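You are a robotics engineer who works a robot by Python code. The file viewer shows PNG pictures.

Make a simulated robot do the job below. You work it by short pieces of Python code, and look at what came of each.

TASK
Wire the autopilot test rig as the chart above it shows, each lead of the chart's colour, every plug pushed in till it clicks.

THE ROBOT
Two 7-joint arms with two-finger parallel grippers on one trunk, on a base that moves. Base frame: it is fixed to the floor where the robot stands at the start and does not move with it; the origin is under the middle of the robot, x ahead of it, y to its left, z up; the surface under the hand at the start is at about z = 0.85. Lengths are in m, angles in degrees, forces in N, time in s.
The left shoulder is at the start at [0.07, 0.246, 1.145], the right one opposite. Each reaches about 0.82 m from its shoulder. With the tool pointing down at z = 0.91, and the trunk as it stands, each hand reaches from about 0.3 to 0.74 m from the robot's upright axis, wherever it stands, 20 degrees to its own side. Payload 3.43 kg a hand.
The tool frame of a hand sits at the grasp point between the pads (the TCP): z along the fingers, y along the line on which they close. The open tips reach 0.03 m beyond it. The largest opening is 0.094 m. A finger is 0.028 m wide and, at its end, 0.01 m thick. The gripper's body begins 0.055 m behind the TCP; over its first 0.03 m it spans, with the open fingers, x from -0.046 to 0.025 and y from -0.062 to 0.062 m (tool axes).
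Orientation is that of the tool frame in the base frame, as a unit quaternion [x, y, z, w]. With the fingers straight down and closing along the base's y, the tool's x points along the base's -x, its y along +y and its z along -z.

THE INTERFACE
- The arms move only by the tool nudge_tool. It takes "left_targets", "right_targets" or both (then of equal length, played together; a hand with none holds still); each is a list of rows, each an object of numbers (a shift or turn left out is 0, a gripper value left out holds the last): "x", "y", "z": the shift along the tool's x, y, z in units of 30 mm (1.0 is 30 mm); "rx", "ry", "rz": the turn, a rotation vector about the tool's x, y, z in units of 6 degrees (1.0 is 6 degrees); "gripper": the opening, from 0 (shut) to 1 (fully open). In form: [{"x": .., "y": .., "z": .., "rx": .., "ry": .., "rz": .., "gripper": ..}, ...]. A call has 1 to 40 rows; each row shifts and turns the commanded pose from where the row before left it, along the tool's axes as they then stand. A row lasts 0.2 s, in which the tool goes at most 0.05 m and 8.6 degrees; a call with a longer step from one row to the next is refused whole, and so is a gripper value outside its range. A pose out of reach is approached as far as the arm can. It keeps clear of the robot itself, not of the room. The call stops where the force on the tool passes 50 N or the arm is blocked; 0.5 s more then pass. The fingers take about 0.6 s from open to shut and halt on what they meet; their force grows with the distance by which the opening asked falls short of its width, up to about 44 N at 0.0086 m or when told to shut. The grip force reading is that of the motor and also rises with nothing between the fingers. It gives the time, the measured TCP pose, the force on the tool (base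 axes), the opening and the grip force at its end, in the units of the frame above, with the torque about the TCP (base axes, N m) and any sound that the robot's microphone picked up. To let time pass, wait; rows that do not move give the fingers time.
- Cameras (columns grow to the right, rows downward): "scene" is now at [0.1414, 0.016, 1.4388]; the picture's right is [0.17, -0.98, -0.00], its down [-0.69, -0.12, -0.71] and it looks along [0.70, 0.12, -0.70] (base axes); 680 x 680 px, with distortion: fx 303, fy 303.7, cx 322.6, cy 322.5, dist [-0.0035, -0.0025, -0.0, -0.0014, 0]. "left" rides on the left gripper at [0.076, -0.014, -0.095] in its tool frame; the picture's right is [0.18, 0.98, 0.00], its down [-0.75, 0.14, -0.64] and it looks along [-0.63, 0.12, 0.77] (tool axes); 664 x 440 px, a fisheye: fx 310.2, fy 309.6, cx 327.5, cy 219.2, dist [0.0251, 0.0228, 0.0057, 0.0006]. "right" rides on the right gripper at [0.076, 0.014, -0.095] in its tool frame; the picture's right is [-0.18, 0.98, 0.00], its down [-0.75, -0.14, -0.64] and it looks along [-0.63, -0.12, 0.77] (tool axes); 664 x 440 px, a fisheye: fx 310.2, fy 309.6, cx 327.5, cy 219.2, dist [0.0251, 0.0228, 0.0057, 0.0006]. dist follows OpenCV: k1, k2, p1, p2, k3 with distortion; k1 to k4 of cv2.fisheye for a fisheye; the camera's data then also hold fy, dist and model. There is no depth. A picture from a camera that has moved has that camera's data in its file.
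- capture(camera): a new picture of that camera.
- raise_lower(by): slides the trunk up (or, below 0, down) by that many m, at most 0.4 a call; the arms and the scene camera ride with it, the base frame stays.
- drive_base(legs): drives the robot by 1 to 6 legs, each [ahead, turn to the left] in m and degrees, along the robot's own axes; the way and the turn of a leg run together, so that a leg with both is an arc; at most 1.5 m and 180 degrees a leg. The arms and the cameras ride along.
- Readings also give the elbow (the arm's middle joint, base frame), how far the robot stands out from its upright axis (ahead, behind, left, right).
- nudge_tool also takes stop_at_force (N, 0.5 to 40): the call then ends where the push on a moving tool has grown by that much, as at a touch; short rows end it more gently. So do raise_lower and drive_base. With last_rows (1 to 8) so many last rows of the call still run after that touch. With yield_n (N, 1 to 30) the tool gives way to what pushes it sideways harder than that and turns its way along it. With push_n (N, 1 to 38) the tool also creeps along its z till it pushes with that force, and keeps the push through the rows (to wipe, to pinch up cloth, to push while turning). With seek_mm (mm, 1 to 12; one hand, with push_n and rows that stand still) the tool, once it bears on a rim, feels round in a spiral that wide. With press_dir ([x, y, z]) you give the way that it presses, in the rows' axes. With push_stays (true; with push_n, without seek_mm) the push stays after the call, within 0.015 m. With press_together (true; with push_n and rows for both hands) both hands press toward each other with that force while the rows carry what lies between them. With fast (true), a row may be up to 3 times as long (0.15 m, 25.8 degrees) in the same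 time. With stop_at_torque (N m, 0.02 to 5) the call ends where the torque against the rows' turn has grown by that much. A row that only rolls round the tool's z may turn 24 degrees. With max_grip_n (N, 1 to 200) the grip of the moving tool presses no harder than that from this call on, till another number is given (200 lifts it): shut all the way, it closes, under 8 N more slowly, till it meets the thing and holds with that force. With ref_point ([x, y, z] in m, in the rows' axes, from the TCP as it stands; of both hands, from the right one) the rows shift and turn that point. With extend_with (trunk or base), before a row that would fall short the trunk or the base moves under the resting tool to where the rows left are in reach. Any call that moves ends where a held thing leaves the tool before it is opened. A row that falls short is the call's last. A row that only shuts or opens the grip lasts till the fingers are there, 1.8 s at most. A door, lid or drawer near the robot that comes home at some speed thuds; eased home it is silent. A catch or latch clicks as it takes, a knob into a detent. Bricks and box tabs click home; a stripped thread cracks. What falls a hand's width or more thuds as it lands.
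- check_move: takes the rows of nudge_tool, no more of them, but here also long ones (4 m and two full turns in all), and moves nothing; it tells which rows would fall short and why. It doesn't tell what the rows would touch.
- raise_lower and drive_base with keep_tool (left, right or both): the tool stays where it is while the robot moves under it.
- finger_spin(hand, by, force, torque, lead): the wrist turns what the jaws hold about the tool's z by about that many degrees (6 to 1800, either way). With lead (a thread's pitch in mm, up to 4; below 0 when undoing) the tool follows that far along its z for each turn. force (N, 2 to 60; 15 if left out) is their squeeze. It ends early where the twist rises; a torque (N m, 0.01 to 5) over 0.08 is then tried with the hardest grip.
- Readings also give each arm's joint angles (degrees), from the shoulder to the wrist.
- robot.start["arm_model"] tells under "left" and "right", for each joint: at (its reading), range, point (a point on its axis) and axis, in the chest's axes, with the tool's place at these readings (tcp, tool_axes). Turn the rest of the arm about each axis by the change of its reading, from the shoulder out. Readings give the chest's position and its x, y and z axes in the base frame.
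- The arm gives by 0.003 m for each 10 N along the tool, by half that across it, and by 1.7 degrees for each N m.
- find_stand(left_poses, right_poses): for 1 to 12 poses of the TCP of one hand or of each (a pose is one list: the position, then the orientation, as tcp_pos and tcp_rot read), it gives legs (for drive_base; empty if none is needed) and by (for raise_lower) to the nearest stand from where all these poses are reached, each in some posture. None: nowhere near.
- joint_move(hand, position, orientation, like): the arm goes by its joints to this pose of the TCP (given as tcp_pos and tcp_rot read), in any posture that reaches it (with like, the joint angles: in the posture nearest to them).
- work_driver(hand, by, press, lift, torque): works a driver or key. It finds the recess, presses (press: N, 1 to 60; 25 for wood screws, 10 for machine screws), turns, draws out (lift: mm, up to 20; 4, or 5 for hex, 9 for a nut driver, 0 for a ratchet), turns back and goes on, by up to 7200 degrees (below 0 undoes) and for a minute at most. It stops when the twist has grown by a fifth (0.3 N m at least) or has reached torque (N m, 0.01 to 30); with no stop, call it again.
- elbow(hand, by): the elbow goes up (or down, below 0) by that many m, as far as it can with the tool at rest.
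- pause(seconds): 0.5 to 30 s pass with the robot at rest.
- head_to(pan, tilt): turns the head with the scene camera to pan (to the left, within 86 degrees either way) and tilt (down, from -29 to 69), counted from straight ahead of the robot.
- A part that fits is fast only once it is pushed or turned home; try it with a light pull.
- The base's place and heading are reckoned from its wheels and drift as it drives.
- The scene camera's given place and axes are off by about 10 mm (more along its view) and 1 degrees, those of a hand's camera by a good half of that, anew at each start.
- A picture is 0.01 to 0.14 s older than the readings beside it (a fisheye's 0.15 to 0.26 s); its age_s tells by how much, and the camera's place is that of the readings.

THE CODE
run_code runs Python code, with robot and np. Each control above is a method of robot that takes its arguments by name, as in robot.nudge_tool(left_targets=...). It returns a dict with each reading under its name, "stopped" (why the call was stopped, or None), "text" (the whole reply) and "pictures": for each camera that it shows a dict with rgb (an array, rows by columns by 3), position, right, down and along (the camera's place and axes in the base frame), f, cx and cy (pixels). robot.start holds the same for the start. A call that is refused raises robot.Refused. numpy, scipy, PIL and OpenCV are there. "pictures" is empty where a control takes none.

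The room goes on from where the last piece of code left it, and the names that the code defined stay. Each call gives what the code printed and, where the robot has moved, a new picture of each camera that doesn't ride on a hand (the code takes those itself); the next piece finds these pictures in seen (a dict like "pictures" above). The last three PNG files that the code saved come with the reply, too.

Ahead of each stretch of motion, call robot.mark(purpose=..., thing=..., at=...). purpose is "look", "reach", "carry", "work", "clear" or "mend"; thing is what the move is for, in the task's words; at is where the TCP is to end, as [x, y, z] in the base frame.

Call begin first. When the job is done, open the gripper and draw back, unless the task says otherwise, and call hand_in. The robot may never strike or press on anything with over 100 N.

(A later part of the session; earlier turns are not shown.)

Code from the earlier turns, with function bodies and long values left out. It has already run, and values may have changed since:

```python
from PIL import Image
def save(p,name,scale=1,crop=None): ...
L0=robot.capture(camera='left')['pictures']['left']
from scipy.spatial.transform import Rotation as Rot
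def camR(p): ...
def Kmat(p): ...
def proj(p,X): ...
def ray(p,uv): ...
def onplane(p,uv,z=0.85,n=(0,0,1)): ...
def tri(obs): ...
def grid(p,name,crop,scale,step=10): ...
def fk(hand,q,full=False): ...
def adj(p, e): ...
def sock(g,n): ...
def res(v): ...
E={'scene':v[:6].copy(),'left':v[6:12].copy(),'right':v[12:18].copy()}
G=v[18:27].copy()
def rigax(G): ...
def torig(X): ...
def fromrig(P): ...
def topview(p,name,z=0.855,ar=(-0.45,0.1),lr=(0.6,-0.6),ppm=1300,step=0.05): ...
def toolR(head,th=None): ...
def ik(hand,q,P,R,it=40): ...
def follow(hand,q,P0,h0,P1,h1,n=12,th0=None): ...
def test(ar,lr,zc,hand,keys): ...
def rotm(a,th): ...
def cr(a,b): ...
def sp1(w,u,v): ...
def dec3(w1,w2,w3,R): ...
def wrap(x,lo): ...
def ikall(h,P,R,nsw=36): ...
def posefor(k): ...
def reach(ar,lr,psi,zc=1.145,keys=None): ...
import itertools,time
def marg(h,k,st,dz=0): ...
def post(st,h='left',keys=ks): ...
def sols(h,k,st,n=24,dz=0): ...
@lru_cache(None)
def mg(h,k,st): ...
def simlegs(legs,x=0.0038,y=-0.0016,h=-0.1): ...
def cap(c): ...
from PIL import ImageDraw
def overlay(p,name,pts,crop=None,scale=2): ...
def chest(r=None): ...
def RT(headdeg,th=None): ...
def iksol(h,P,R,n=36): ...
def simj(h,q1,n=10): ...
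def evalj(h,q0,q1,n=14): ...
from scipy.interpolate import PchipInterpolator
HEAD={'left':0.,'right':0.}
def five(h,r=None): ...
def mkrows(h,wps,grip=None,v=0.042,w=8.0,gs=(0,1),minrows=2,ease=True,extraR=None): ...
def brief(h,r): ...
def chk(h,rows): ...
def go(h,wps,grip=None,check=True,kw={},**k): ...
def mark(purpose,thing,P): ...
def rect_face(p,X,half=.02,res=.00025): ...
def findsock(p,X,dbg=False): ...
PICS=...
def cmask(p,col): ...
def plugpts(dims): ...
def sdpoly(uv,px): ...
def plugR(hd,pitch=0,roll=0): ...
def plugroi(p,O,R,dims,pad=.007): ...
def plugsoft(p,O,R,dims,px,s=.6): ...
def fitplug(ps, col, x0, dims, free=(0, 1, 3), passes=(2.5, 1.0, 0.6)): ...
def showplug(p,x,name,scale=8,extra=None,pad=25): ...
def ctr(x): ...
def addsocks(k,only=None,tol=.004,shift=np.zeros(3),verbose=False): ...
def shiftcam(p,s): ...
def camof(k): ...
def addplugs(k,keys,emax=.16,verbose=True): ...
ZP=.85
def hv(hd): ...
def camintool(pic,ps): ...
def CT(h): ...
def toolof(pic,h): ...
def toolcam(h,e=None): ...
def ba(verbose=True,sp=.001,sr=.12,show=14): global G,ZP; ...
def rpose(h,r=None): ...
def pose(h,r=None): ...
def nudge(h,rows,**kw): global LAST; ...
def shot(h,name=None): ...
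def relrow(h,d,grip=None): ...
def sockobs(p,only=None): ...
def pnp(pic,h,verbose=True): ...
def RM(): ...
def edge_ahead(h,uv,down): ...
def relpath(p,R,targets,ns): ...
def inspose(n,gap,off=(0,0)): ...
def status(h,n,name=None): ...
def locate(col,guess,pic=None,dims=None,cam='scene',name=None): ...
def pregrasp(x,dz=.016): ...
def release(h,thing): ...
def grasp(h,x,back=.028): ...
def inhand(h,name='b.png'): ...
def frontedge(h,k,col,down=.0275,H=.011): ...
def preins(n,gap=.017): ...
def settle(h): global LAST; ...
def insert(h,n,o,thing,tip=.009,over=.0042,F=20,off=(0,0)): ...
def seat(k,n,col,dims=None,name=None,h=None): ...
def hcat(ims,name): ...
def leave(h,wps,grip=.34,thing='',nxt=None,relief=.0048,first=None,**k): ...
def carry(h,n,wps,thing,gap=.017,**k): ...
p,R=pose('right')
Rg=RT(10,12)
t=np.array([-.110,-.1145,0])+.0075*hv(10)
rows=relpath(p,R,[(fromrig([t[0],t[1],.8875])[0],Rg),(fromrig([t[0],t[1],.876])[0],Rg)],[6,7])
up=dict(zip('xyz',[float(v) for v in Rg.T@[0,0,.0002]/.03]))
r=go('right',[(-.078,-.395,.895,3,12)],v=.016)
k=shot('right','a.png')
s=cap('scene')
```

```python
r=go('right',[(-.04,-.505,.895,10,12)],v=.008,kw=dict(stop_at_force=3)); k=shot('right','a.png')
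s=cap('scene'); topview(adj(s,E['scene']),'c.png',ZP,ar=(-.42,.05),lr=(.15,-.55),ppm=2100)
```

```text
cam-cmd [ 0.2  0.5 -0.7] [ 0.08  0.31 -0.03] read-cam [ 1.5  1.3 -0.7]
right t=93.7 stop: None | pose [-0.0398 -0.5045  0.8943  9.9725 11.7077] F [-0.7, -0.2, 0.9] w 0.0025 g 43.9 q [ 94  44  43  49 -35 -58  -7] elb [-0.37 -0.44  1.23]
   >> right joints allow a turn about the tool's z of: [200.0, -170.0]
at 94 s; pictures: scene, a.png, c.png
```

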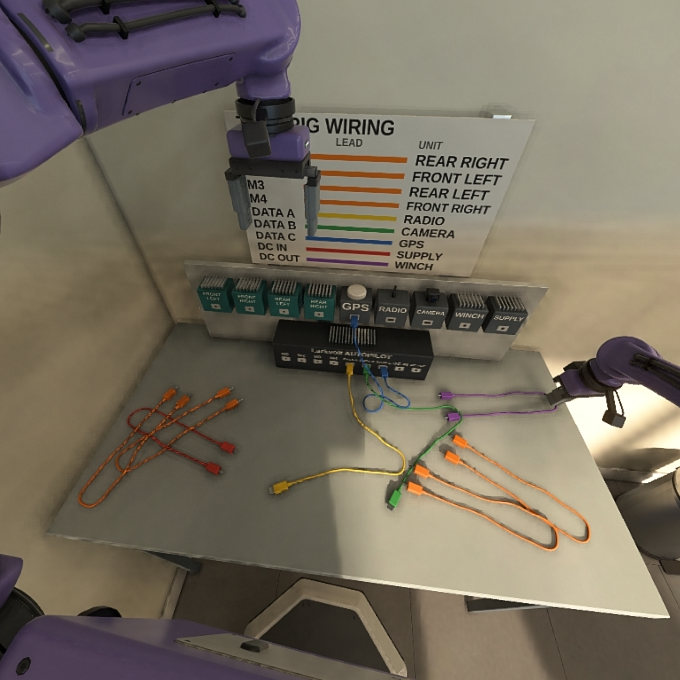

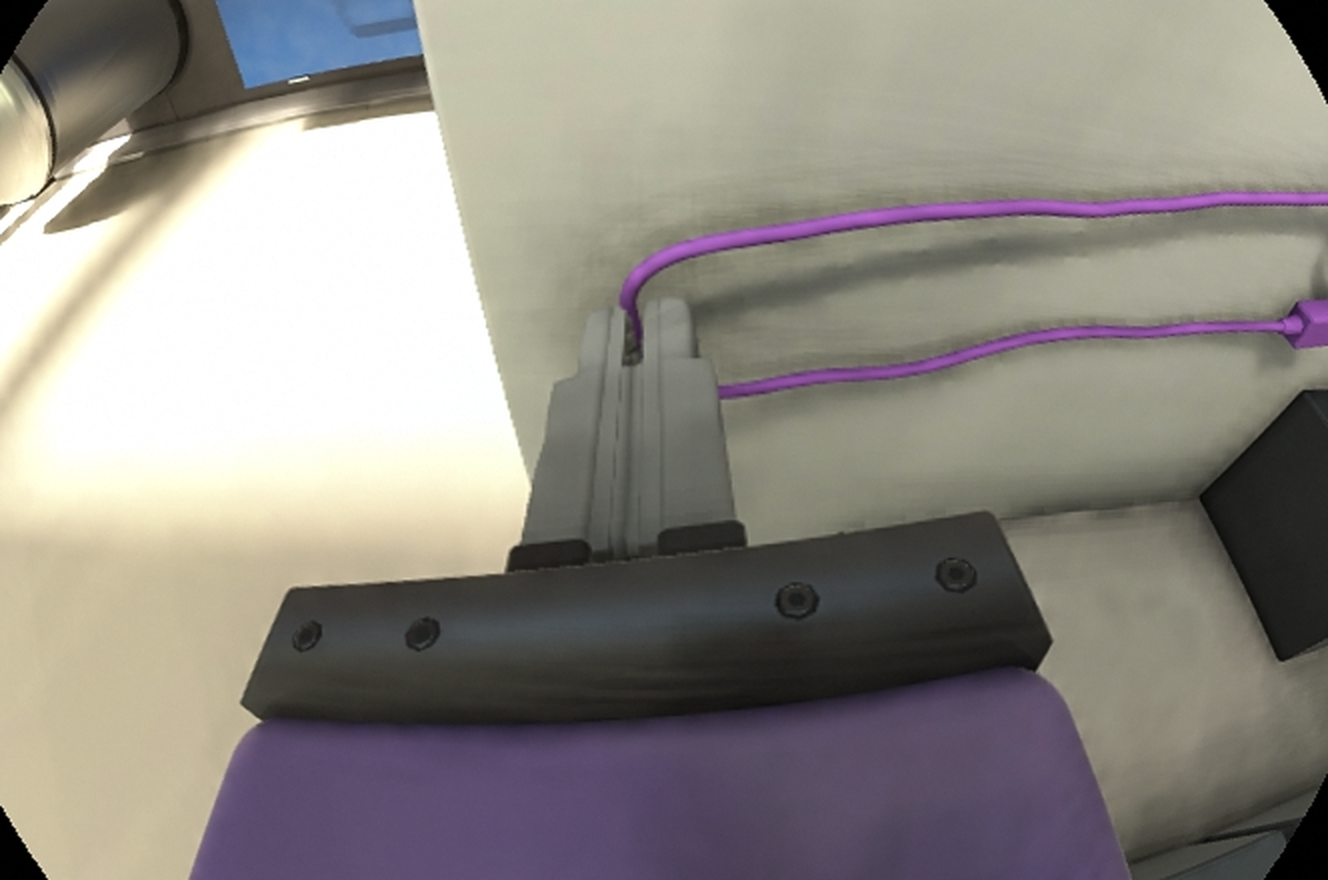

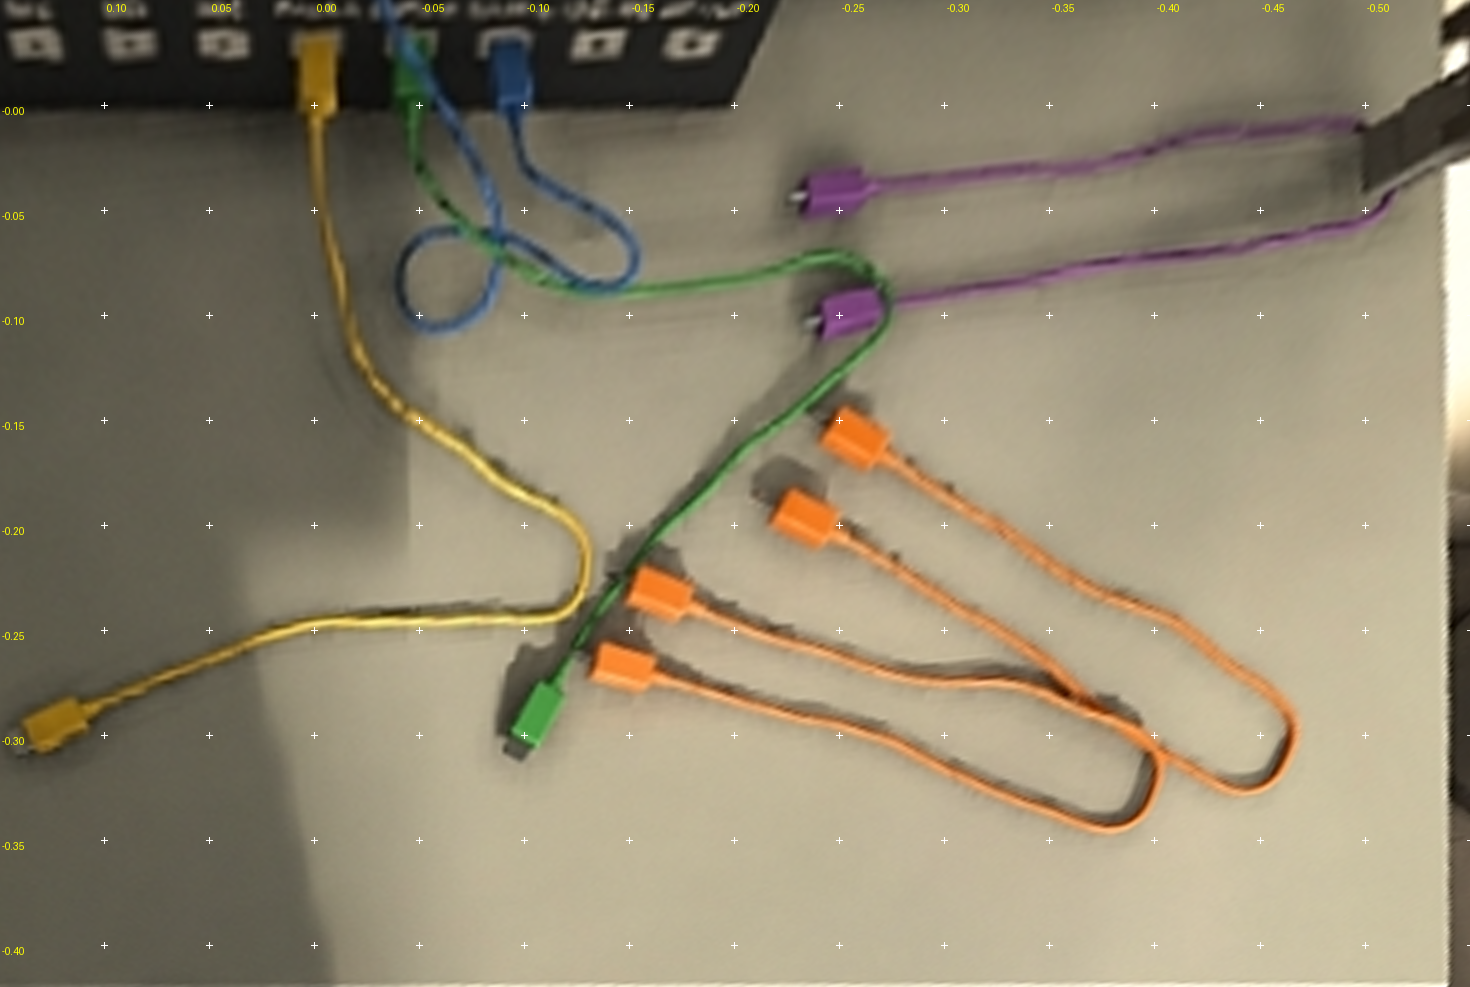

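```python
r=go('right',[(-.036,-.548,.888,10,12)],v=.012)
s=cap('scene'); topview(adj(s,E['scene']),'c.png',ZP,ar=(-.42,.05),lr=(.15,-.55),ppm=2100)
```

```text
cam-cmd [ 0.4  0.2 -0.4] [-0.29 -0.12  0.09] read-cam [ 2.  -0.2  2. ]
right t=95.2 stop: None | pose [-0.0356 -0.5478  0.8876 10.087  12.0672] F [0.7, 0.2, 0.7] w 0.0025 g 43.6 q [ 85  40  49  30 -27 -65 -17] elb [-0.36 -0.42  1.2 ]
   >> right joints allow a turn about the tool's z of: [200.0, -160.0]
at 95 s; pictures: scene, c.png
```

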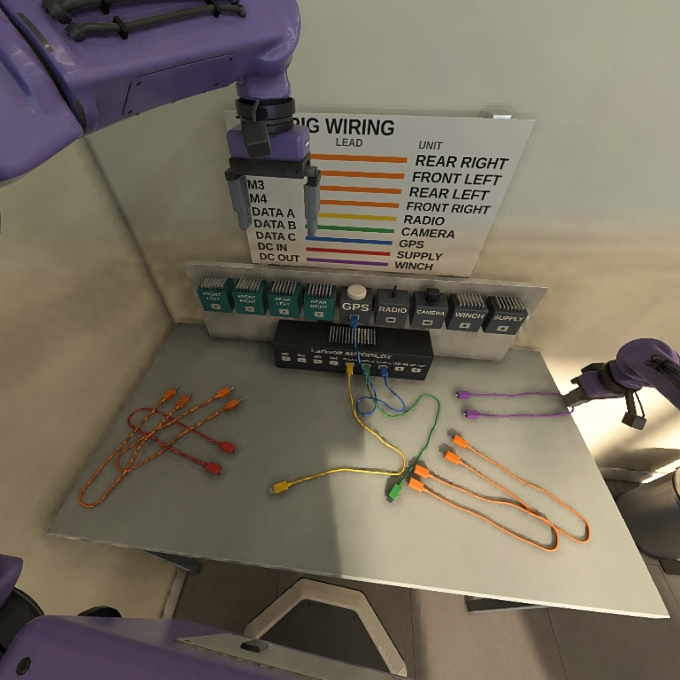

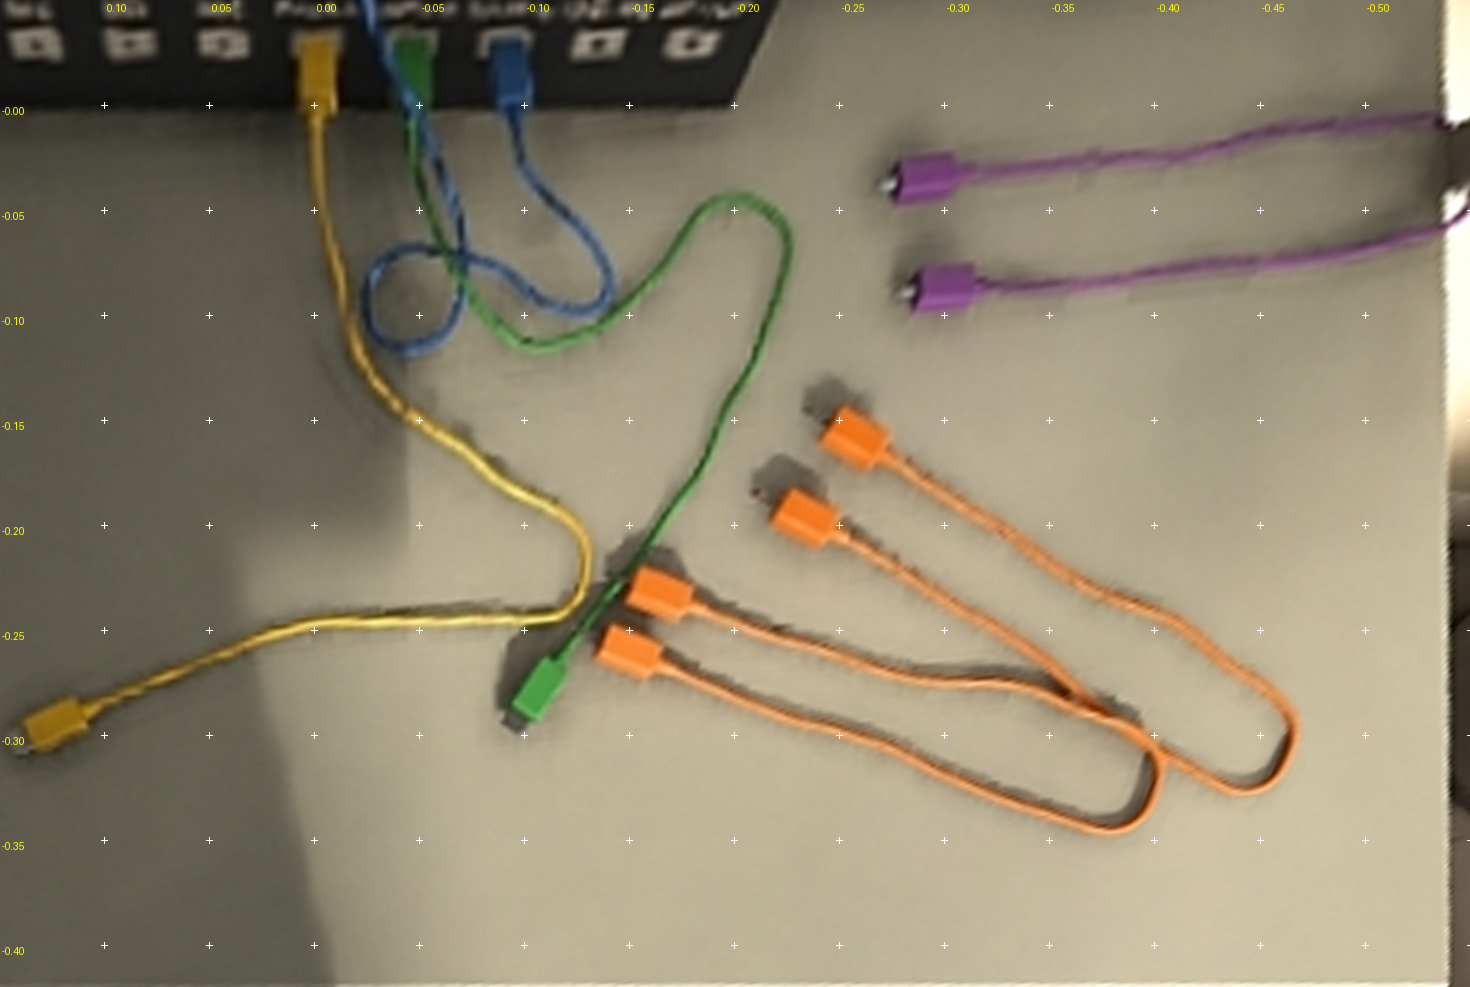

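```python
import shutil, os
print(shutil.which('gcc'), os.cpu_count())
s2=cap('scene'); grid(s2,'a.png',(320,300,480,450),7,10)
topview(adj(L0,E['left']) if False else camof('L0'),'b.png',.853,ar=(-.38,-.05),lr=(.55,.2),ppm=3500)
topview(adj(s2,E['scene']),'c.png',.853,ar=(-.40,-.05),lr=(.55,.2),ppm=3300)
```

```text
None 2
at 95 s; pictures: a.png, b.png, c.png
```

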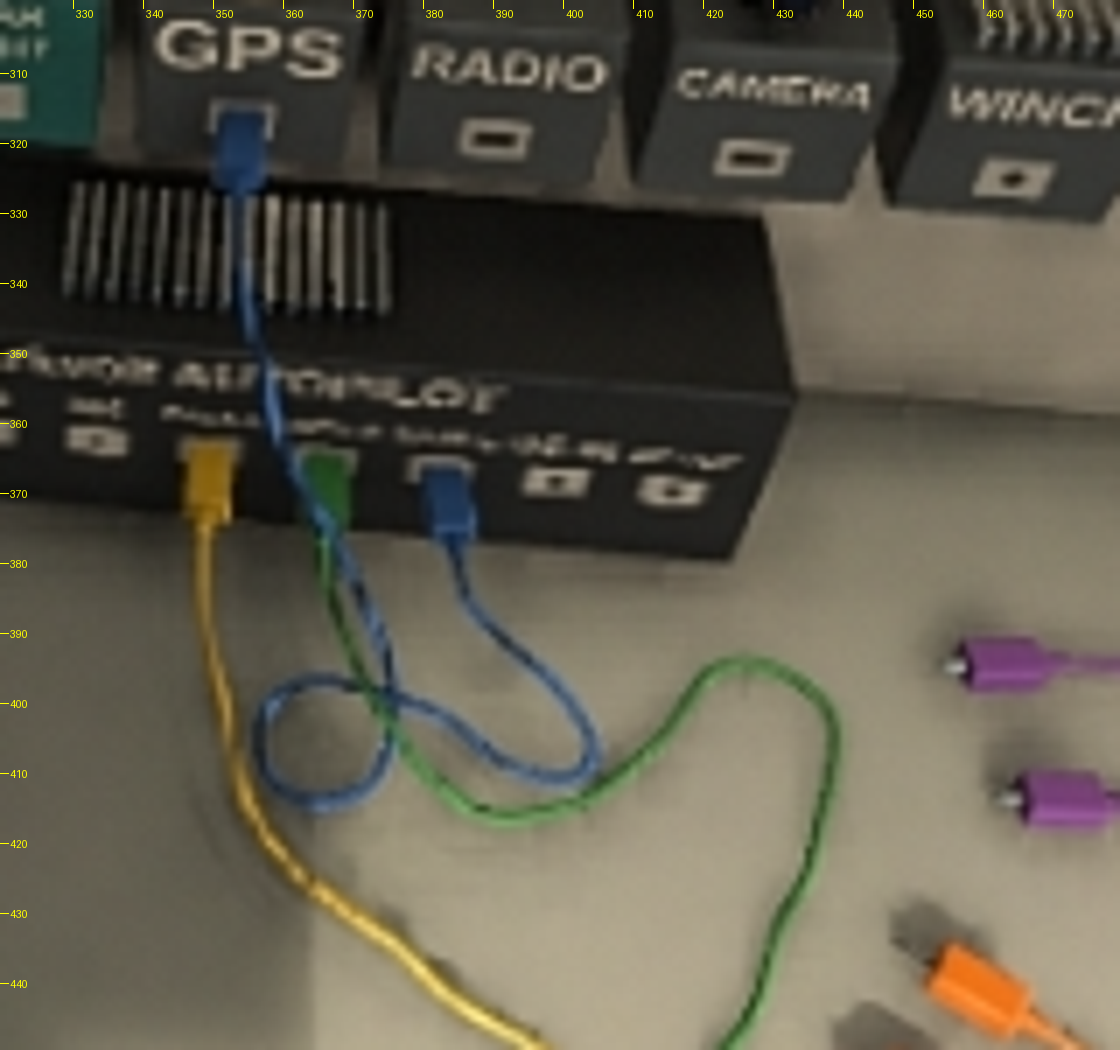

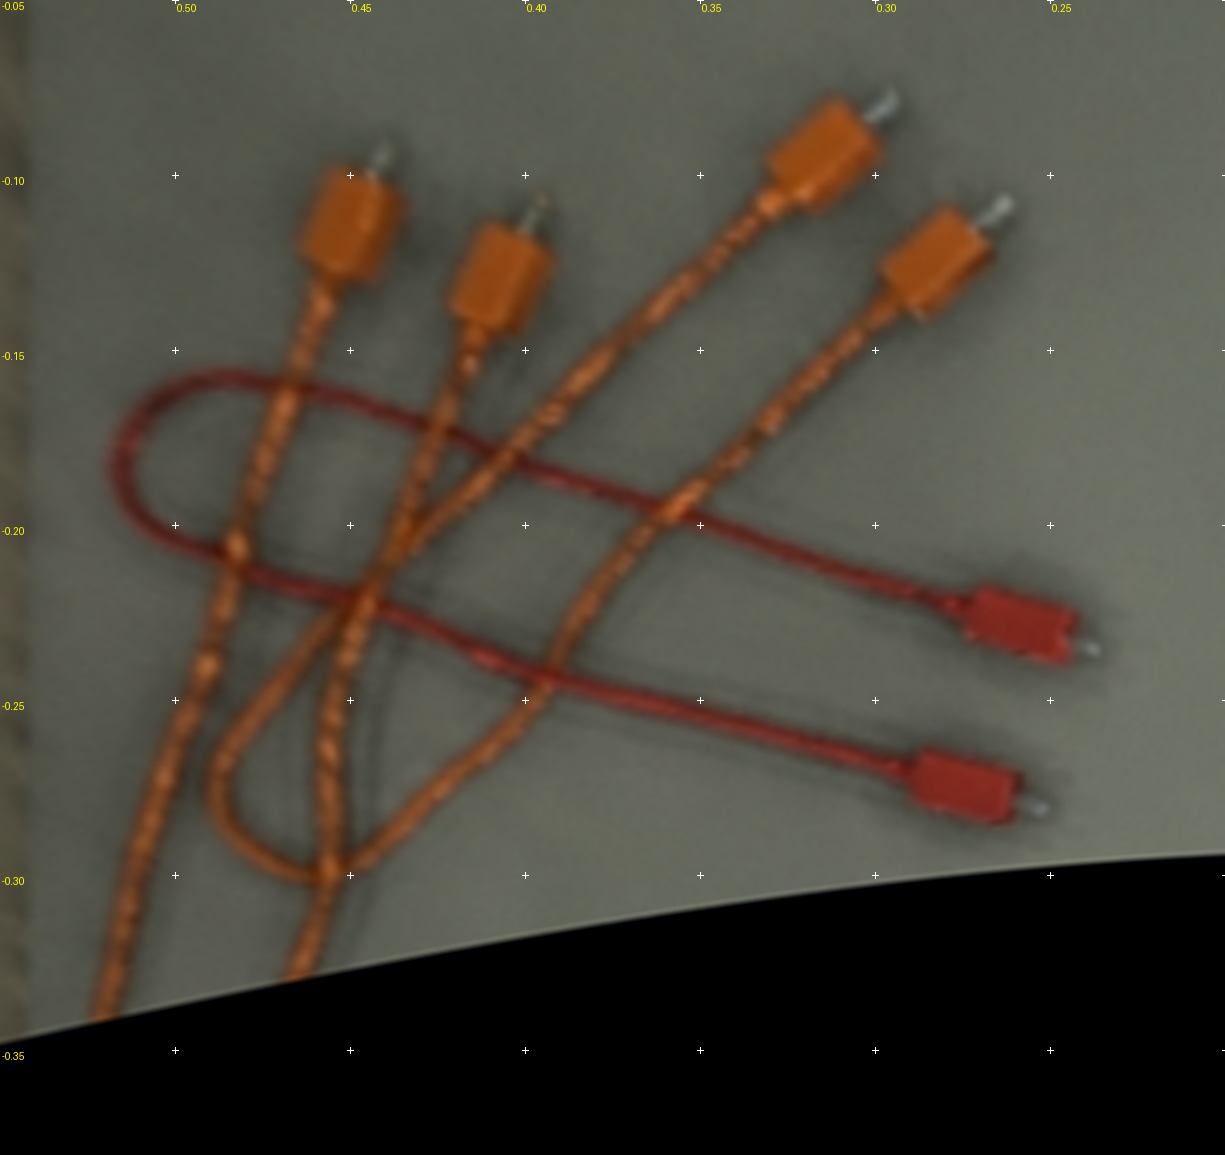

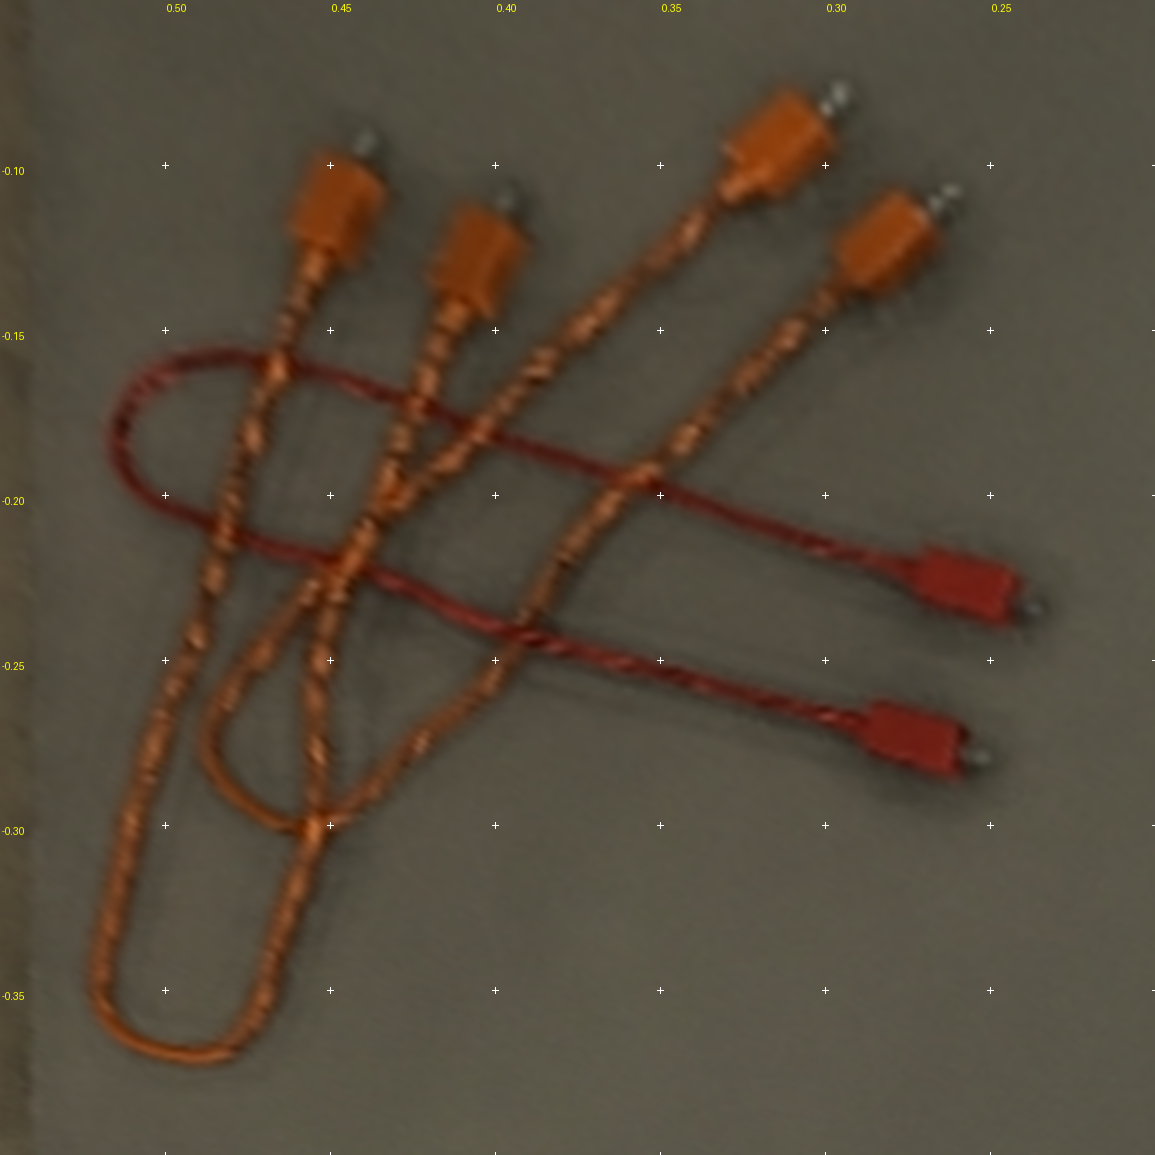

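```python
from scipy.interpolate import splprep,splev
def expm(v): return Rot.from_rotvec(v).as_matrix()
def frameof(hd): return rotm(np.array([0,0,1.]),np.radians(hd))
class Rod:
    # lead in rig axes, z above the table; pts run from the held plug's front face to the free plug's front face
    def __init__(s,pts,lam=.055,mu=.5,mp=.06,N=26,rest=None,tw=.8):
        pts=np.array(pts,float); tck,u=splprep(pts.T,s=0,k=min(3,len(pts)-1)); c=np.array(splev(np.linspace(0,1,600),tck)).T
        d=np.r_[0,np.cumsum(np.linalg.norm(np.diff(c,axis=0),axis=1))]; s.PLG=.034; s.L=d[-1]-2*s.PLG; s.N=N; s.l=s.L/N
        ss=np.r_[0,s.PLG+np.arange(N+1)*s.l,d[-1]]; nd=np.c_[np.interp(ss,d,c[:,0]),np.interp(ss,d,c[:,1])]
        ang=np.unwrap(np.arctan2(*np.diff(nd,axis=0).T[::-1])); s.len=np.r_[[s.l]*N,s.PLG]
        cur=np.diff(ang); s.k0=cur.copy() if rest is None else np.array(rest)
        s.th=np.zeros((N+1,3)); s.th[:,2]=cur-s.k0; s.R0=expm(np.outer(s.k0,[0,0,1.]))
        s.K=np.tile([tw,1,1],N+1)*lam**3/s.l; s.mu=mu
        s.pose=np.r_[nd[0],.0055,wrap(np.degrees(ang[0])+180,-180)]
        s.loc=np.array([[x,y,z] for x in(.008,.034) for y in(-.0075,.0075) for z in(-.0055,.0055)]+[[.045,0,0]])
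        s.body=np.r_[np.arange(N),[N]*9]; s.w=np.r_[[s.l]*N,[mp/8]*8,0]; s.rad=np.r_[[.002]*N,[0]*8,.002]
        s.X=s.fk(s.th,s.pose)[0]; s.Nf=s.w*1.; s.kc=40.; s.obs=[]
    def fk(s,th,pose):
        R=frameof(pose[3]+180); p=pose[:3]+R[:,0]*s.PLG; Ex=expm(th); M=s.R0@Ex; Rs=np.empty((s.N+1,3,3))
        for i in range(s.N+1): R=R@M[i]; Rs[i]=R
        P=p+np.r_[np.zeros((1,3)),np.cumsum(Rs[:,:,0]*s.len[:,None],0)]
        return np.r_[P[1:s.N+1],P[s.N]+s.loc@Rs[-1].T],P,Rs
    def ext(s,X,X0):
        pen=np.maximum(s.rad-X[:,2],0); pb=np.where((abs(X[:,1])<.2)&(X[:,2]<.095)&(X[:,0]<.02),np.maximum(X[:,0]+.002,0),np.maximum(X[:,0]-.083,0))
        D=X-X0; dn=np.sqrt(D[:,0]**2+D[:,1]**2+.0001**2); c=s.mu*s.Nf; cv=.05*(s.w+.002)/.02*.3
        e=s.w@X[:,2]+.5*s.kc*(pen@pen+pb@pb)+c@dn+.5*cv@(D*D).sum(1)
        g=cv[:,None]*D; g[:,2]+=s.w-s.kc*pen; g[:,:2]+=(c/dn)[:,None]*D[:,:2]; g[:,0]+=s.kc*pb
        h=np.tile(cv[:,None],(1,3)); h[:,2]+=s.kc*(X[:,2]<s.rad+.0002); h[:,:2]+=(c/dn)[:,None]; h[:,0]+=s.kc*(pb>0)
        return e,g,h,pen
    def step(s,pose,it=25):
        X0=s.X; th=s.th.copy(); mask=(np.arange(s.N+1)[None,:]<=s.body[:,None])
        X,P,Rs=s.fk(th,pose); e,g,h,pen=s.ext(X,X0); e+=.5*s.K@th.ravel()**2
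        for k in range(it):
            r=(X[:,None,:]-P[None,:-1,:])*mask[...,None]
            J=np.cross(Rs.transpose(0,2,1)[None],r[:,:,None,:]).transpose(0,3,1,2).reshape(len(X)*3,-1)
            gr=J.T@g.ravel()+s.K*th.ravel(); H=(J.T*h.ravel())@J+np.diag(s.K*1.05)
            d=-np.linalg.solve(H,gr).reshape(-1,3); a=1.
            for _ in range(7):
                t2=(Rot.from_rotvec(th)*Rot.from_rotvec(a*d)).as_rotvec(); X2,P2,Rs2=s.fk(t2,pose); e2,g2,h2,pen2=s.ext(X2,X0); e2+=.5*s.K@t2.ravel()**2
                if e2<e: break
                a*=.4
            else: break
            mv=np.abs(X2-X).max(); th,X,P,Rs,e,g,h,pen=t2,X2,P2,Rs2,e2,g2,h2,pen2
            if k in(3,8,15): s.Nf=.5*s.Nf+.5*np.minimum(s.kc*pen,4*s.w+.02); e,g,h,pen=s.ext(X,X0); e+=.5*s.K@th.ravel()**2
            if mv<1.5e-5 and k>8: break
        s.Nf=.5*s.Nf+.5*np.minimum(s.kc*pen,4*s.w+.02); s.th,s.X,s.P,s.Rs,s.pose=th,X,P,Rs,np.array(pose,float)
    def run(s,wps,ds=.008,dh=5):
        W=np.array([s.pose]+[list(w) for w in wps],float); t=np.r_[0,np.cumsum(np.maximum(np.linalg.norm(np.diff(W[:,:3],axis=0),axis=1)/ds,abs(np.diff(W[:,3]))/dh)+1e-6)]
        sp=PchipInterpolator(t,W); s.trace=[]
        for x in np.linspace(0,t[-1],int(t[-1])+2): s.step(sp(x)); s.trace.append(s.P[-1].copy())
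        for _ in range(3): s.step(W[-1])
        return s
    def free(s):
        R=s.Rs[-1]; return np.r_[np.round(s.P[-1],3),round(np.degrees(np.arctan2(R[1,0],R[0,0]))),round(np.degrees(np.arctan2(R[2,1],R[2,2])))]
    def line(s): return np.r_[[s.pose[:3]],s.P]
def tcp2plug(w): return tuple(np.array(w[:3])+.028*hv(w[3])-[0,0,.878])+(w[3],)
def drawrods(rods,name,bg=None,ar=(-.45,.1),lr=(.6,-.6),ppm=1300):
    topview(bg or adj(cap('scene'),E['scene']),name,ZP,ar,lr,ppm); im=Image.open(name).point(lambda v:v*.7); d=ImageDraw.Draw(im)
    cols=[(255,255,255),(0,255,255),(255,0,255),(255,255,0),(0,255,0),(255,90,90),(120,120,255),(255,160,0)]
    f=lambda P:[((lr[0]-p[1])*ppm,(ar[1]-p[0])*ppm) for p in P]
    for rd,c in zip(rods,cols*3):
        L=rd.line(); d.line(f(L),fill=c,width=2); d.line(f(L[-2:]),fill=c,width=9); d.line(f(L[:2]),fill=c,width=5)
    im.save(name)
blue0=[(-.052,-.370),(-.050,-.336),(-.052,-.27),(-.047,-.21),(-.039,-.175),(-.038,-.135),(-.047,-.108),(-.066,-.100),(-.086,-.110),(-.094,-.145),(-.096,-.23),(-.098,-.335),(-.0995,-.369)]
green0=[(-.392,-.033),(-.358,-.034),(-.28,-.034),(-.21,-.035),(-.15,-.039),(-.125,-.048),(-.114,-.068),(-.125,-.088),(-.16,-.094),(-.25,-.088),(-.358,-.083),(-.392,-.082)]
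yel0=[(-.266,.166),(-.248,.137),(-.215,.08),(-.17,.008),(-.152,-.035),(-.147,-.06),(-.16,-.08),(-.18,-.085),(-.20,-.063),(-.235,.008),(-.27,.075),(-.293,.12),(-.31,.149)]
pb=[tcp2plug(w) for w in[(-.06,-.33,.925,-85),(-.095,-.19,.945,-30),(-.08,-.089,.93,0),(-.029,-.084,.921,0)]]
pg_=[tcp2plug(w) for w in[(-.355,-.027,.925,168),(-.28,0,.95,90),(-.16,-.03,.945,20),(-.068,-.042,.923,0),(-.029,-.042,.921,0)]]
py=[tcp2plug(w) for w in[(-.245,.14,.925,110),(-.16,.085,.96,45),(-.08,.008,.94,3),(-.029,0,.921,0)]]
t=time.time(); rods=[]
for pts,pp in((blue0,pb),(green0,pg_),(yel0,py)):
    rd=Rod(pts); rd.pose[3]=pp[0][3]+wrap(rd.pose[3]-pp[0][3],-180); rd.run(pp); rods.append(rd); print(rd.L,rd.free(),time.time()-t)
drawrods(rods,'a.png',ar=(-.42,.05),lr=(.3,-.4),ppm=2000)
```

```text
0.5023996520153311 [ -0.094  -0.342   0.005 -79.      0.   ] 1.4270169734954834
0.51687707689711 [ -0.392  -0.057   0.005 162.      0.   ] 2.8540751934051514
0.5045878774869879 [ -0.293   0.155   0.005 112.      0.   ] 3.744986057281494
at 95 s; pictures: a.png
```

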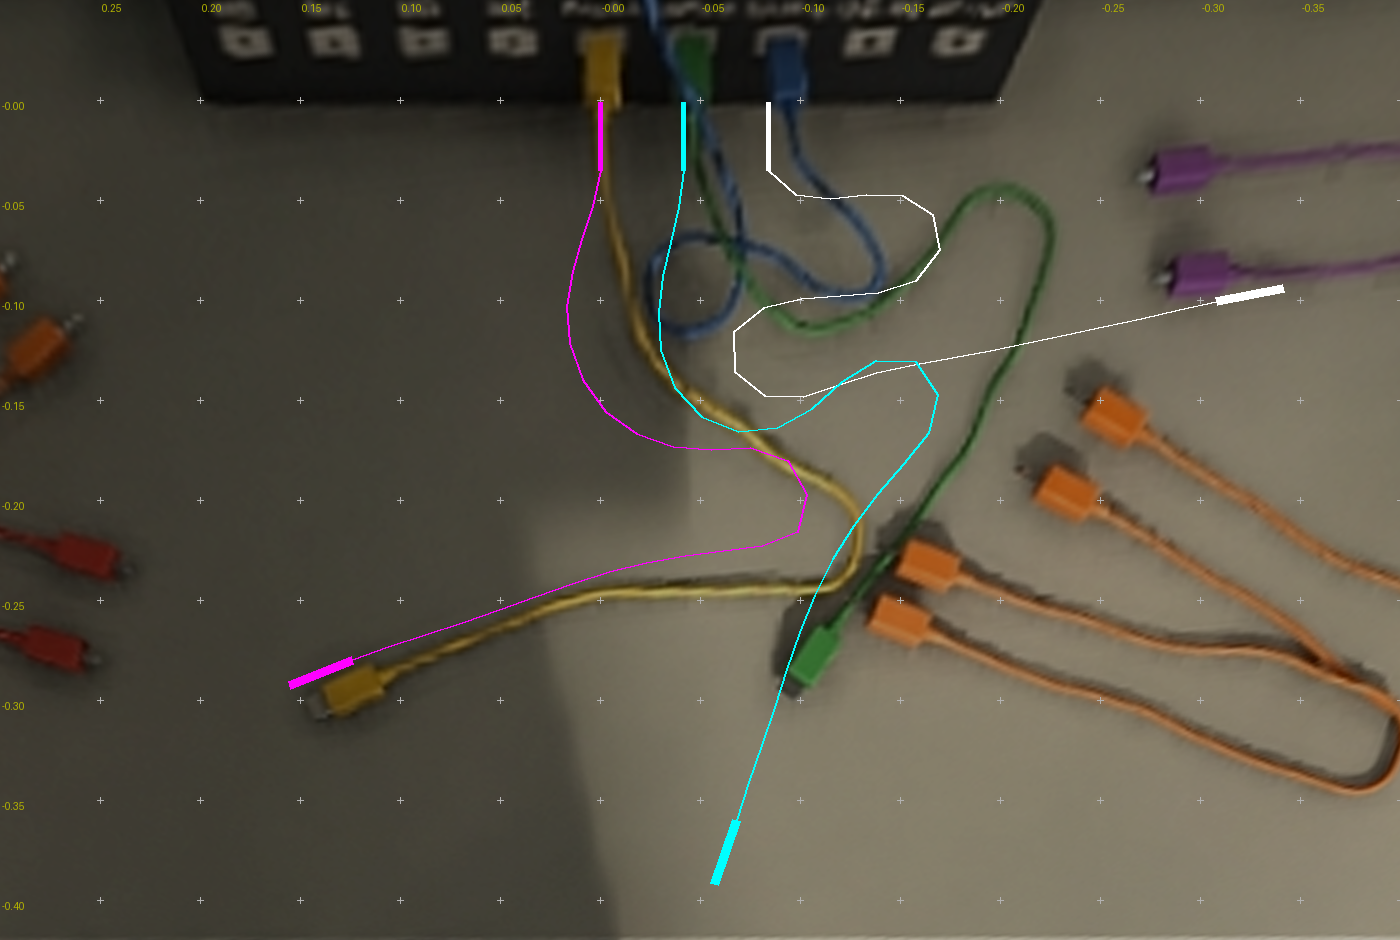

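```python
def sim(pts,pp,**k):
    rd=Rod(pts,**k); rd.pose[3]=pp[0][3]+wrap(rd.pose[3]-pp[0][3],-180); return rd.run(pp)
t=time.time()
for lam,mu,mp in itertools.product([.06,.075,.09],[.2,.35,.6],[.04,.15]):
    o_=[sim(pts,pp,lam=lam,mu=mu,mp=mp) for pts,pp in((blue0,pb),(yel0,py))]
    print(lam,mu,mp,o_[0].free(),np.round(o_[0].P[13],2),o_[1].free(),np.round(o_[1].P[13],2),'arch z',np.round(o_[1].P[[2,4,6,8],2],3))
print(time.time()-t)
print('seen: blue free (-.083,-.187,-98) bight (-.055,.085); yellow free (-.30,.138,115) bight (-.18,-.11)')
```

```text
0.06 0.2 0.04 [ -0.109  -0.206   0.006 -77.      0.   ] [-0.19  0.06  0.  ] [ -0.284   0.155   0.006 108.      0.   ] [-0.24 -0.12  0.  ] arch z [0.029 0.013 0.004 0.001]
0.06 0.2 0.15 [ -0.094  -0.283   0.005 -74.      0.   ] [-0.26 -0.07  0.  ] [ -0.301   0.149   0.005 117.      0.   ] [-0.24 -0.12  0.  ] arch z [0.029 0.013 0.004 0.001]
0.06 0.35 0.04 [ -0.101  -0.347   0.006 -85.     -1.   ] [-0.23 -0.12  0.  ] [ -0.29    0.157   0.006 111.      0.   ] [-0.24 -0.11  0.  ] arch z [0.029 0.013 0.003 0.001]
0.06 0.35 0.15 [ -0.101  -0.364   0.005 -90.      0.   ] [-0.08 -0.09  0.  ] [ -0.302   0.151   0.005 117.      0.   ] [-0.23 -0.11  0.  ] arch z [0.029 0.012 0.003 0.001]
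0.06 0.6 0.04 [ -0.1    -0.351   0.006 -82.      0.   ] [-0.12 -0.07  0.  ] [ -0.29    0.158   0.006 109.      0.   ] [-0.2 -0.1  0. ] arch z [0.029 0.013 0.003 0.001]
0.06 0.6 0.15 [ -0.101  -0.366   0.005 -90.      0.   ] [-0.07 -0.09  0.  ] [ -0.302   0.152   0.005 116.      0.   ] [-0.19 -0.1   0.  ] arch z [0.03  0.013 0.003 0.001]
0.075 0.2 0.04 [ -0.105  -0.185   0.006 -61.      0.   ] [-0.21  0.06  0.  ] [ -0.273   0.137   0.006 100.      0.   ] [-0.23 -0.14  0.  ] arch z [0.032 0.018 0.007 0.002]
0.075 0.2 0.15 [ -0.102  -0.179   0.005 -78.      0.   ] [-0.17  0.08  0.  ] [ -0.299   0.14    0.005 109.      0.   ] [-0.23 -0.13  0.  ] arch z [0.032 0.018 0.007 0.002]
0.075 0.35 0.04 [ -0.094  -0.206   0.006 -82.      0.   ] [-0.14  0.06  0.  ] [ -0.284   0.135   0.006 111.      1.   ] [-0.23 -0.14  0.  ] arch z [0.032 0.018 0.007 0.002]
0.075 0.35 0.15 [ -0.099  -0.326   0.005 -97.      0.   ] [-0.03 -0.07  0.  ] [ -0.305   0.141   0.005 118.      1.   ] [-0.24 -0.13  0.  ] arch z [0.032 0.018 0.007 0.002]
0.075 0.6 0.04 [ -0.1    -0.36    0.006 -90.      0.   ] [-0.08 -0.08  0.  ] [ -0.302   0.15    0.006 119.      0.   ] [-0.23 -0.11  0.  ] arch z [0.032 0.017 0.005 0.001]
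0.075 0.6 0.15 [ -0.101  -0.366   0.005 -92.      0.   ] [-0.06 -0.09  0.  ] [ -0.311   0.147   0.005 121.      0.   ] [-0.23 -0.11  0.  ] arch z [0.032 0.017 0.005 0.001]
0.09 0.2 0.04 [ -0.095  -0.213   0.006 -47.      0.   ] [-0.25  0.01  0.  ] [-0.271  0.147  0.006 98.     0.   ] [-0.23 -0.13  0.  ] arch z [0.034 0.022 0.011 0.004]
0.09 0.2 0.15 [ -0.106  -0.216   0.005 -46.      0.   ] [-0.25  0.01  0.  ] [ -0.296   0.141   0.005 103.      0.   ] [-0.23 -0.13  0.  ] arch z [0.034 0.022 0.011 0.004]
0.09 0.35 0.04 [ -0.106  -0.174   0.006 -74.     -1.   ] [-0.17  0.09  0.  ] [ -0.276   0.127   0.006 102.      0.   ] [-0.22 -0.14  0.  ] arch z [0.034 0.022 0.011 0.004]
0.09 0.35 0.15 [ -0.103  -0.181   0.005 -80.      0.   ] [-0.16  0.09  0.  ] [ -0.296   0.135   0.005 108.      0.   ] [-0.23 -0.13  0.  ] arch z [0.035 0.022 0.011 0.004]
0.09 0.6 0.04 [ -0.099  -0.3     0.006 -91.      0.   ] [-0.06 -0.04  0.  ] [ -0.283   0.131   0.006 112.      1.   ] [-0.23 -0.14  0.  ] arch z [0.035 0.022 0.011 0.004]
0.09 0.6 0.15 [ -0.1    -0.338   0.005 -96.      0.   ] [-0.04 -0.08  0.  ] [ -0.304   0.139   0.005 119.      1.   ] [-0.24 -0.13  0.  ] arch z [0.035 0.022 0.012 0.005]
38.36804676055908
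seen: blue free (-.083,-.187,-98) bight (-.055,.085); yellow free (-.30,.138,115) bight (-.18,-.11)
at 95 s; pictures: none, as the robot has not moved
```

```python
print([k for k in PICS][-10:])
kk=[k for k in PICS if PICS[k][1]=='right' and np.linalg.norm(torig(toolof(PICS[k][0],'right')[0])[0]-[-.098,-.112,.9145])<.004][0]; pc=adj(PICS[kk][0],E['right']); a_,l_=rigax(G); c0=np.array([G[0],G[1],0])@l_
for uv,l in zip([(1030,430),(1060,350),(1090,270),(1115,200),(1118,130)],[.0,.003,.006,.007,.004]): print('y',torig(onplane(pc,[np.array(uv)/2-.25],c0+l,l_))[0]-[0,0,.85])
for uv in[(1165,840),(1178,660),(1150,430),(1120,300),(1097,200),(1090,110)]: print('b',torig(onplane(pc,[np.array(uv)/2-.25],c0-.002,l_))[0]-[0,0,.85])
for lam in(.06,.07,.08):
    rd=sim(yel0,py,lam=lam,mu=.3,mp=.1); print(lam,np.round(rd.P[:8][:,[0,2]],3).tolist())
    rd=sim(blue0,pb,lam=lam,mu=.3,mp=.1); print(rd.free())
    rd.run([(-.05,-.05,.15,0),(.035,0,.179,0)]); print(np.round(rd.P[:13][:,[0,2]],3).tolist())
```

```text
['R27', 'R28', 'R29', 'R30', 'R31', 'R32', 'R33', 'R34', 'R35', 'R36']
y [-0.0455  0.      0.0435]
y [-0.0753  0.003   0.0386]
y [-0.101   0.006   0.0353]
y [-0.1219  0.007   0.0347]
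y [-0.1393  0.004   0.032 ]
b [-0.0411 -0.002   0.1646]
b [-0.0692 -0.002   0.1267]
b [-0.095  -0.002   0.0826]
b [-0.1103 -0.002   0.0572]
b [-0.1249 -0.002   0.0387]
b [-0.1423 -0.002   0.0279]
0.06 [[-0.035, 0.043], [-0.054, 0.037], [-0.071, 0.029], [-0.087, 0.021], [-0.104, 0.013], [-0.119, 0.007], [-0.135, 0.004], [-0.15, 0.002]]
[ -0.102  -0.359   0.005 -88.      0.   ]
[[0.001, 0.179], [-0.015, 0.168], [-0.025, 0.152], [-0.031, 0.134], [-0.035, 0.116], [-0.038, 0.097], [-0.041, 0.078], [-0.046, 0.06], [-0.053, 0.042], [-0.063, 0.026], [-0.076, 0.014], [-0.093, 0.005], [-0.11, 0.0]]
0.07 [[-0.035, 0.043], [-0.054, 0.038], [-0.071, 0.032], [-0.088, 0.024], [-0.104, 0.017], [-0.119, 0.011], [-0.134, 0.006], [-0.148, 0.003]]
[ -0.1    -0.3     0.005 -95.      0.   ]
[[0.001, 0.179], [-0.016, 0.172], [-0.03, 0.16], [-0.039, 0.147], [-0.044, 0.131], [-0.045, 0.115], [-0.043, 0.098], [-0.036, 0.081], [-0.028, 0.064], [-0.02, 0.046], [-0.015, 0.028], [-0.015, 0.012], [-0.023, 0.001]]
0.08 [[-0.035, 0.043], [-0.054, 0.039], [-0.072, 0.033], [-0.089, 0.026], [-0.104, 0.02], [-0.119, 0.014], [-0.133, 0.009], [-0.147, 0.005]]
[ -0.096  -0.183   0.005 -85.      0.   ]
[[0.001, 0.179], [-0.016, 0.171], [-0.031, 0.158], [-0.042, 0.143], [-0.051, 0.126], [-0.059, 0.11], [-0.065, 0.093], [-0.07, 0.077], [-0.074, 0.062], [-0.078, 0.048], [-0.085, 0.034], [-0.092, 0.022], [-0.104, 0.011]]
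at 95 s; pictures: none, as the robot has not moved
```

```python
ENS=[dict(lam=.08,mu=.3,mp=.1),dict(lam=.09,mu=.4,mp=.08),dict(lam=.1,mu=.5,mp=.12)]
pur=[(-.087,-.283),(-.086,-.317),(-.086,-.36),(-.078,-.42),(-.072,-.49),(-.06,-.538),(-.035,-.552),(-.01,-.54),(-.008,-.50),(-.018,-.43),(-.027,-.36),(-.032,-.309),(-.036,-.275)]
def SK(n,gap=0): s=torig(sock(G,n))[0]; return (s[0]-gap,s[1],s[2]-.85,0)
def trial(pts,path,label,ens=ENS):
    out=[sim(pts,path,**e) for e in ens]; print(label,*[o.free().tolist() for o in out],'bight',np.round(out[1].P[13],2)); return out
R_=[]
R_+=trial(pur,[(-.087,-.27,.04,85),(-.08,-.2,.06,30),SK('DCOUT',.03),SK('DCOUT')],'P1 direct')
R_+=trial(pur,[(-.11,-.28,.04,70),(-.14,-.23,.06,10),SK('DCOUT',.05),SK('DCOUT')],'P1 back first')
drawrods(R_,'a.png',ar=(-.42,.1),lr=(.15,-.55),ppm=1800)
R_=trial(pur[::-1],[(-.04,-.27,.06,85),(-.04,-.26,.16,30),SK('WINCH',.03),SK('WINCH')],'P2 winch')
R_+=trial(pur,[(-.087,-.28,.06,80),(-.07,-.26,.16,30),SK('WINCH',.03),SK('WINCH')],'P1 winch')
drawrods(R_,'b.png',ar=(-.42,.1),lr=(.15,-.55),ppm=1800)
```

```text
P1 direct [0.025, -0.235, 0.005, 50.0, 1.0] [0.036, -0.226, 0.005, 49.0, 1.0] [0.025, -0.232, 0.005, 45.0, 1.0] bight [-0.2  -0.34  0.  ]
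P1 back first [0.01, -0.276, 0.005, 30.0, 1.0] [0.014, -0.277, 0.005, 24.0, 1.0] [0.008, -0.275, 0.005, 25.0, 1.0] bight [-0.25 -0.29  0.  ]
P2 winch [-0.137, -0.178, 0.005, 79.0, -4.0] [-0.149, -0.158, 0.006, 85.0, -8.0] [-0.122, -0.153, 0.007, 75.0, -27.0] bight [-0.07 -0.4   0.01]
P1 winch [0.065, -0.243, 0.005, 46.0, 3.0] [0.075, -0.245, 0.006, 35.0, 6.0] [0.071, -0.263, 0.006, 24.0, 16.0] bight [-0.17 -0.29  0.01]
at 95 s; pictures: a.png, b.png
```

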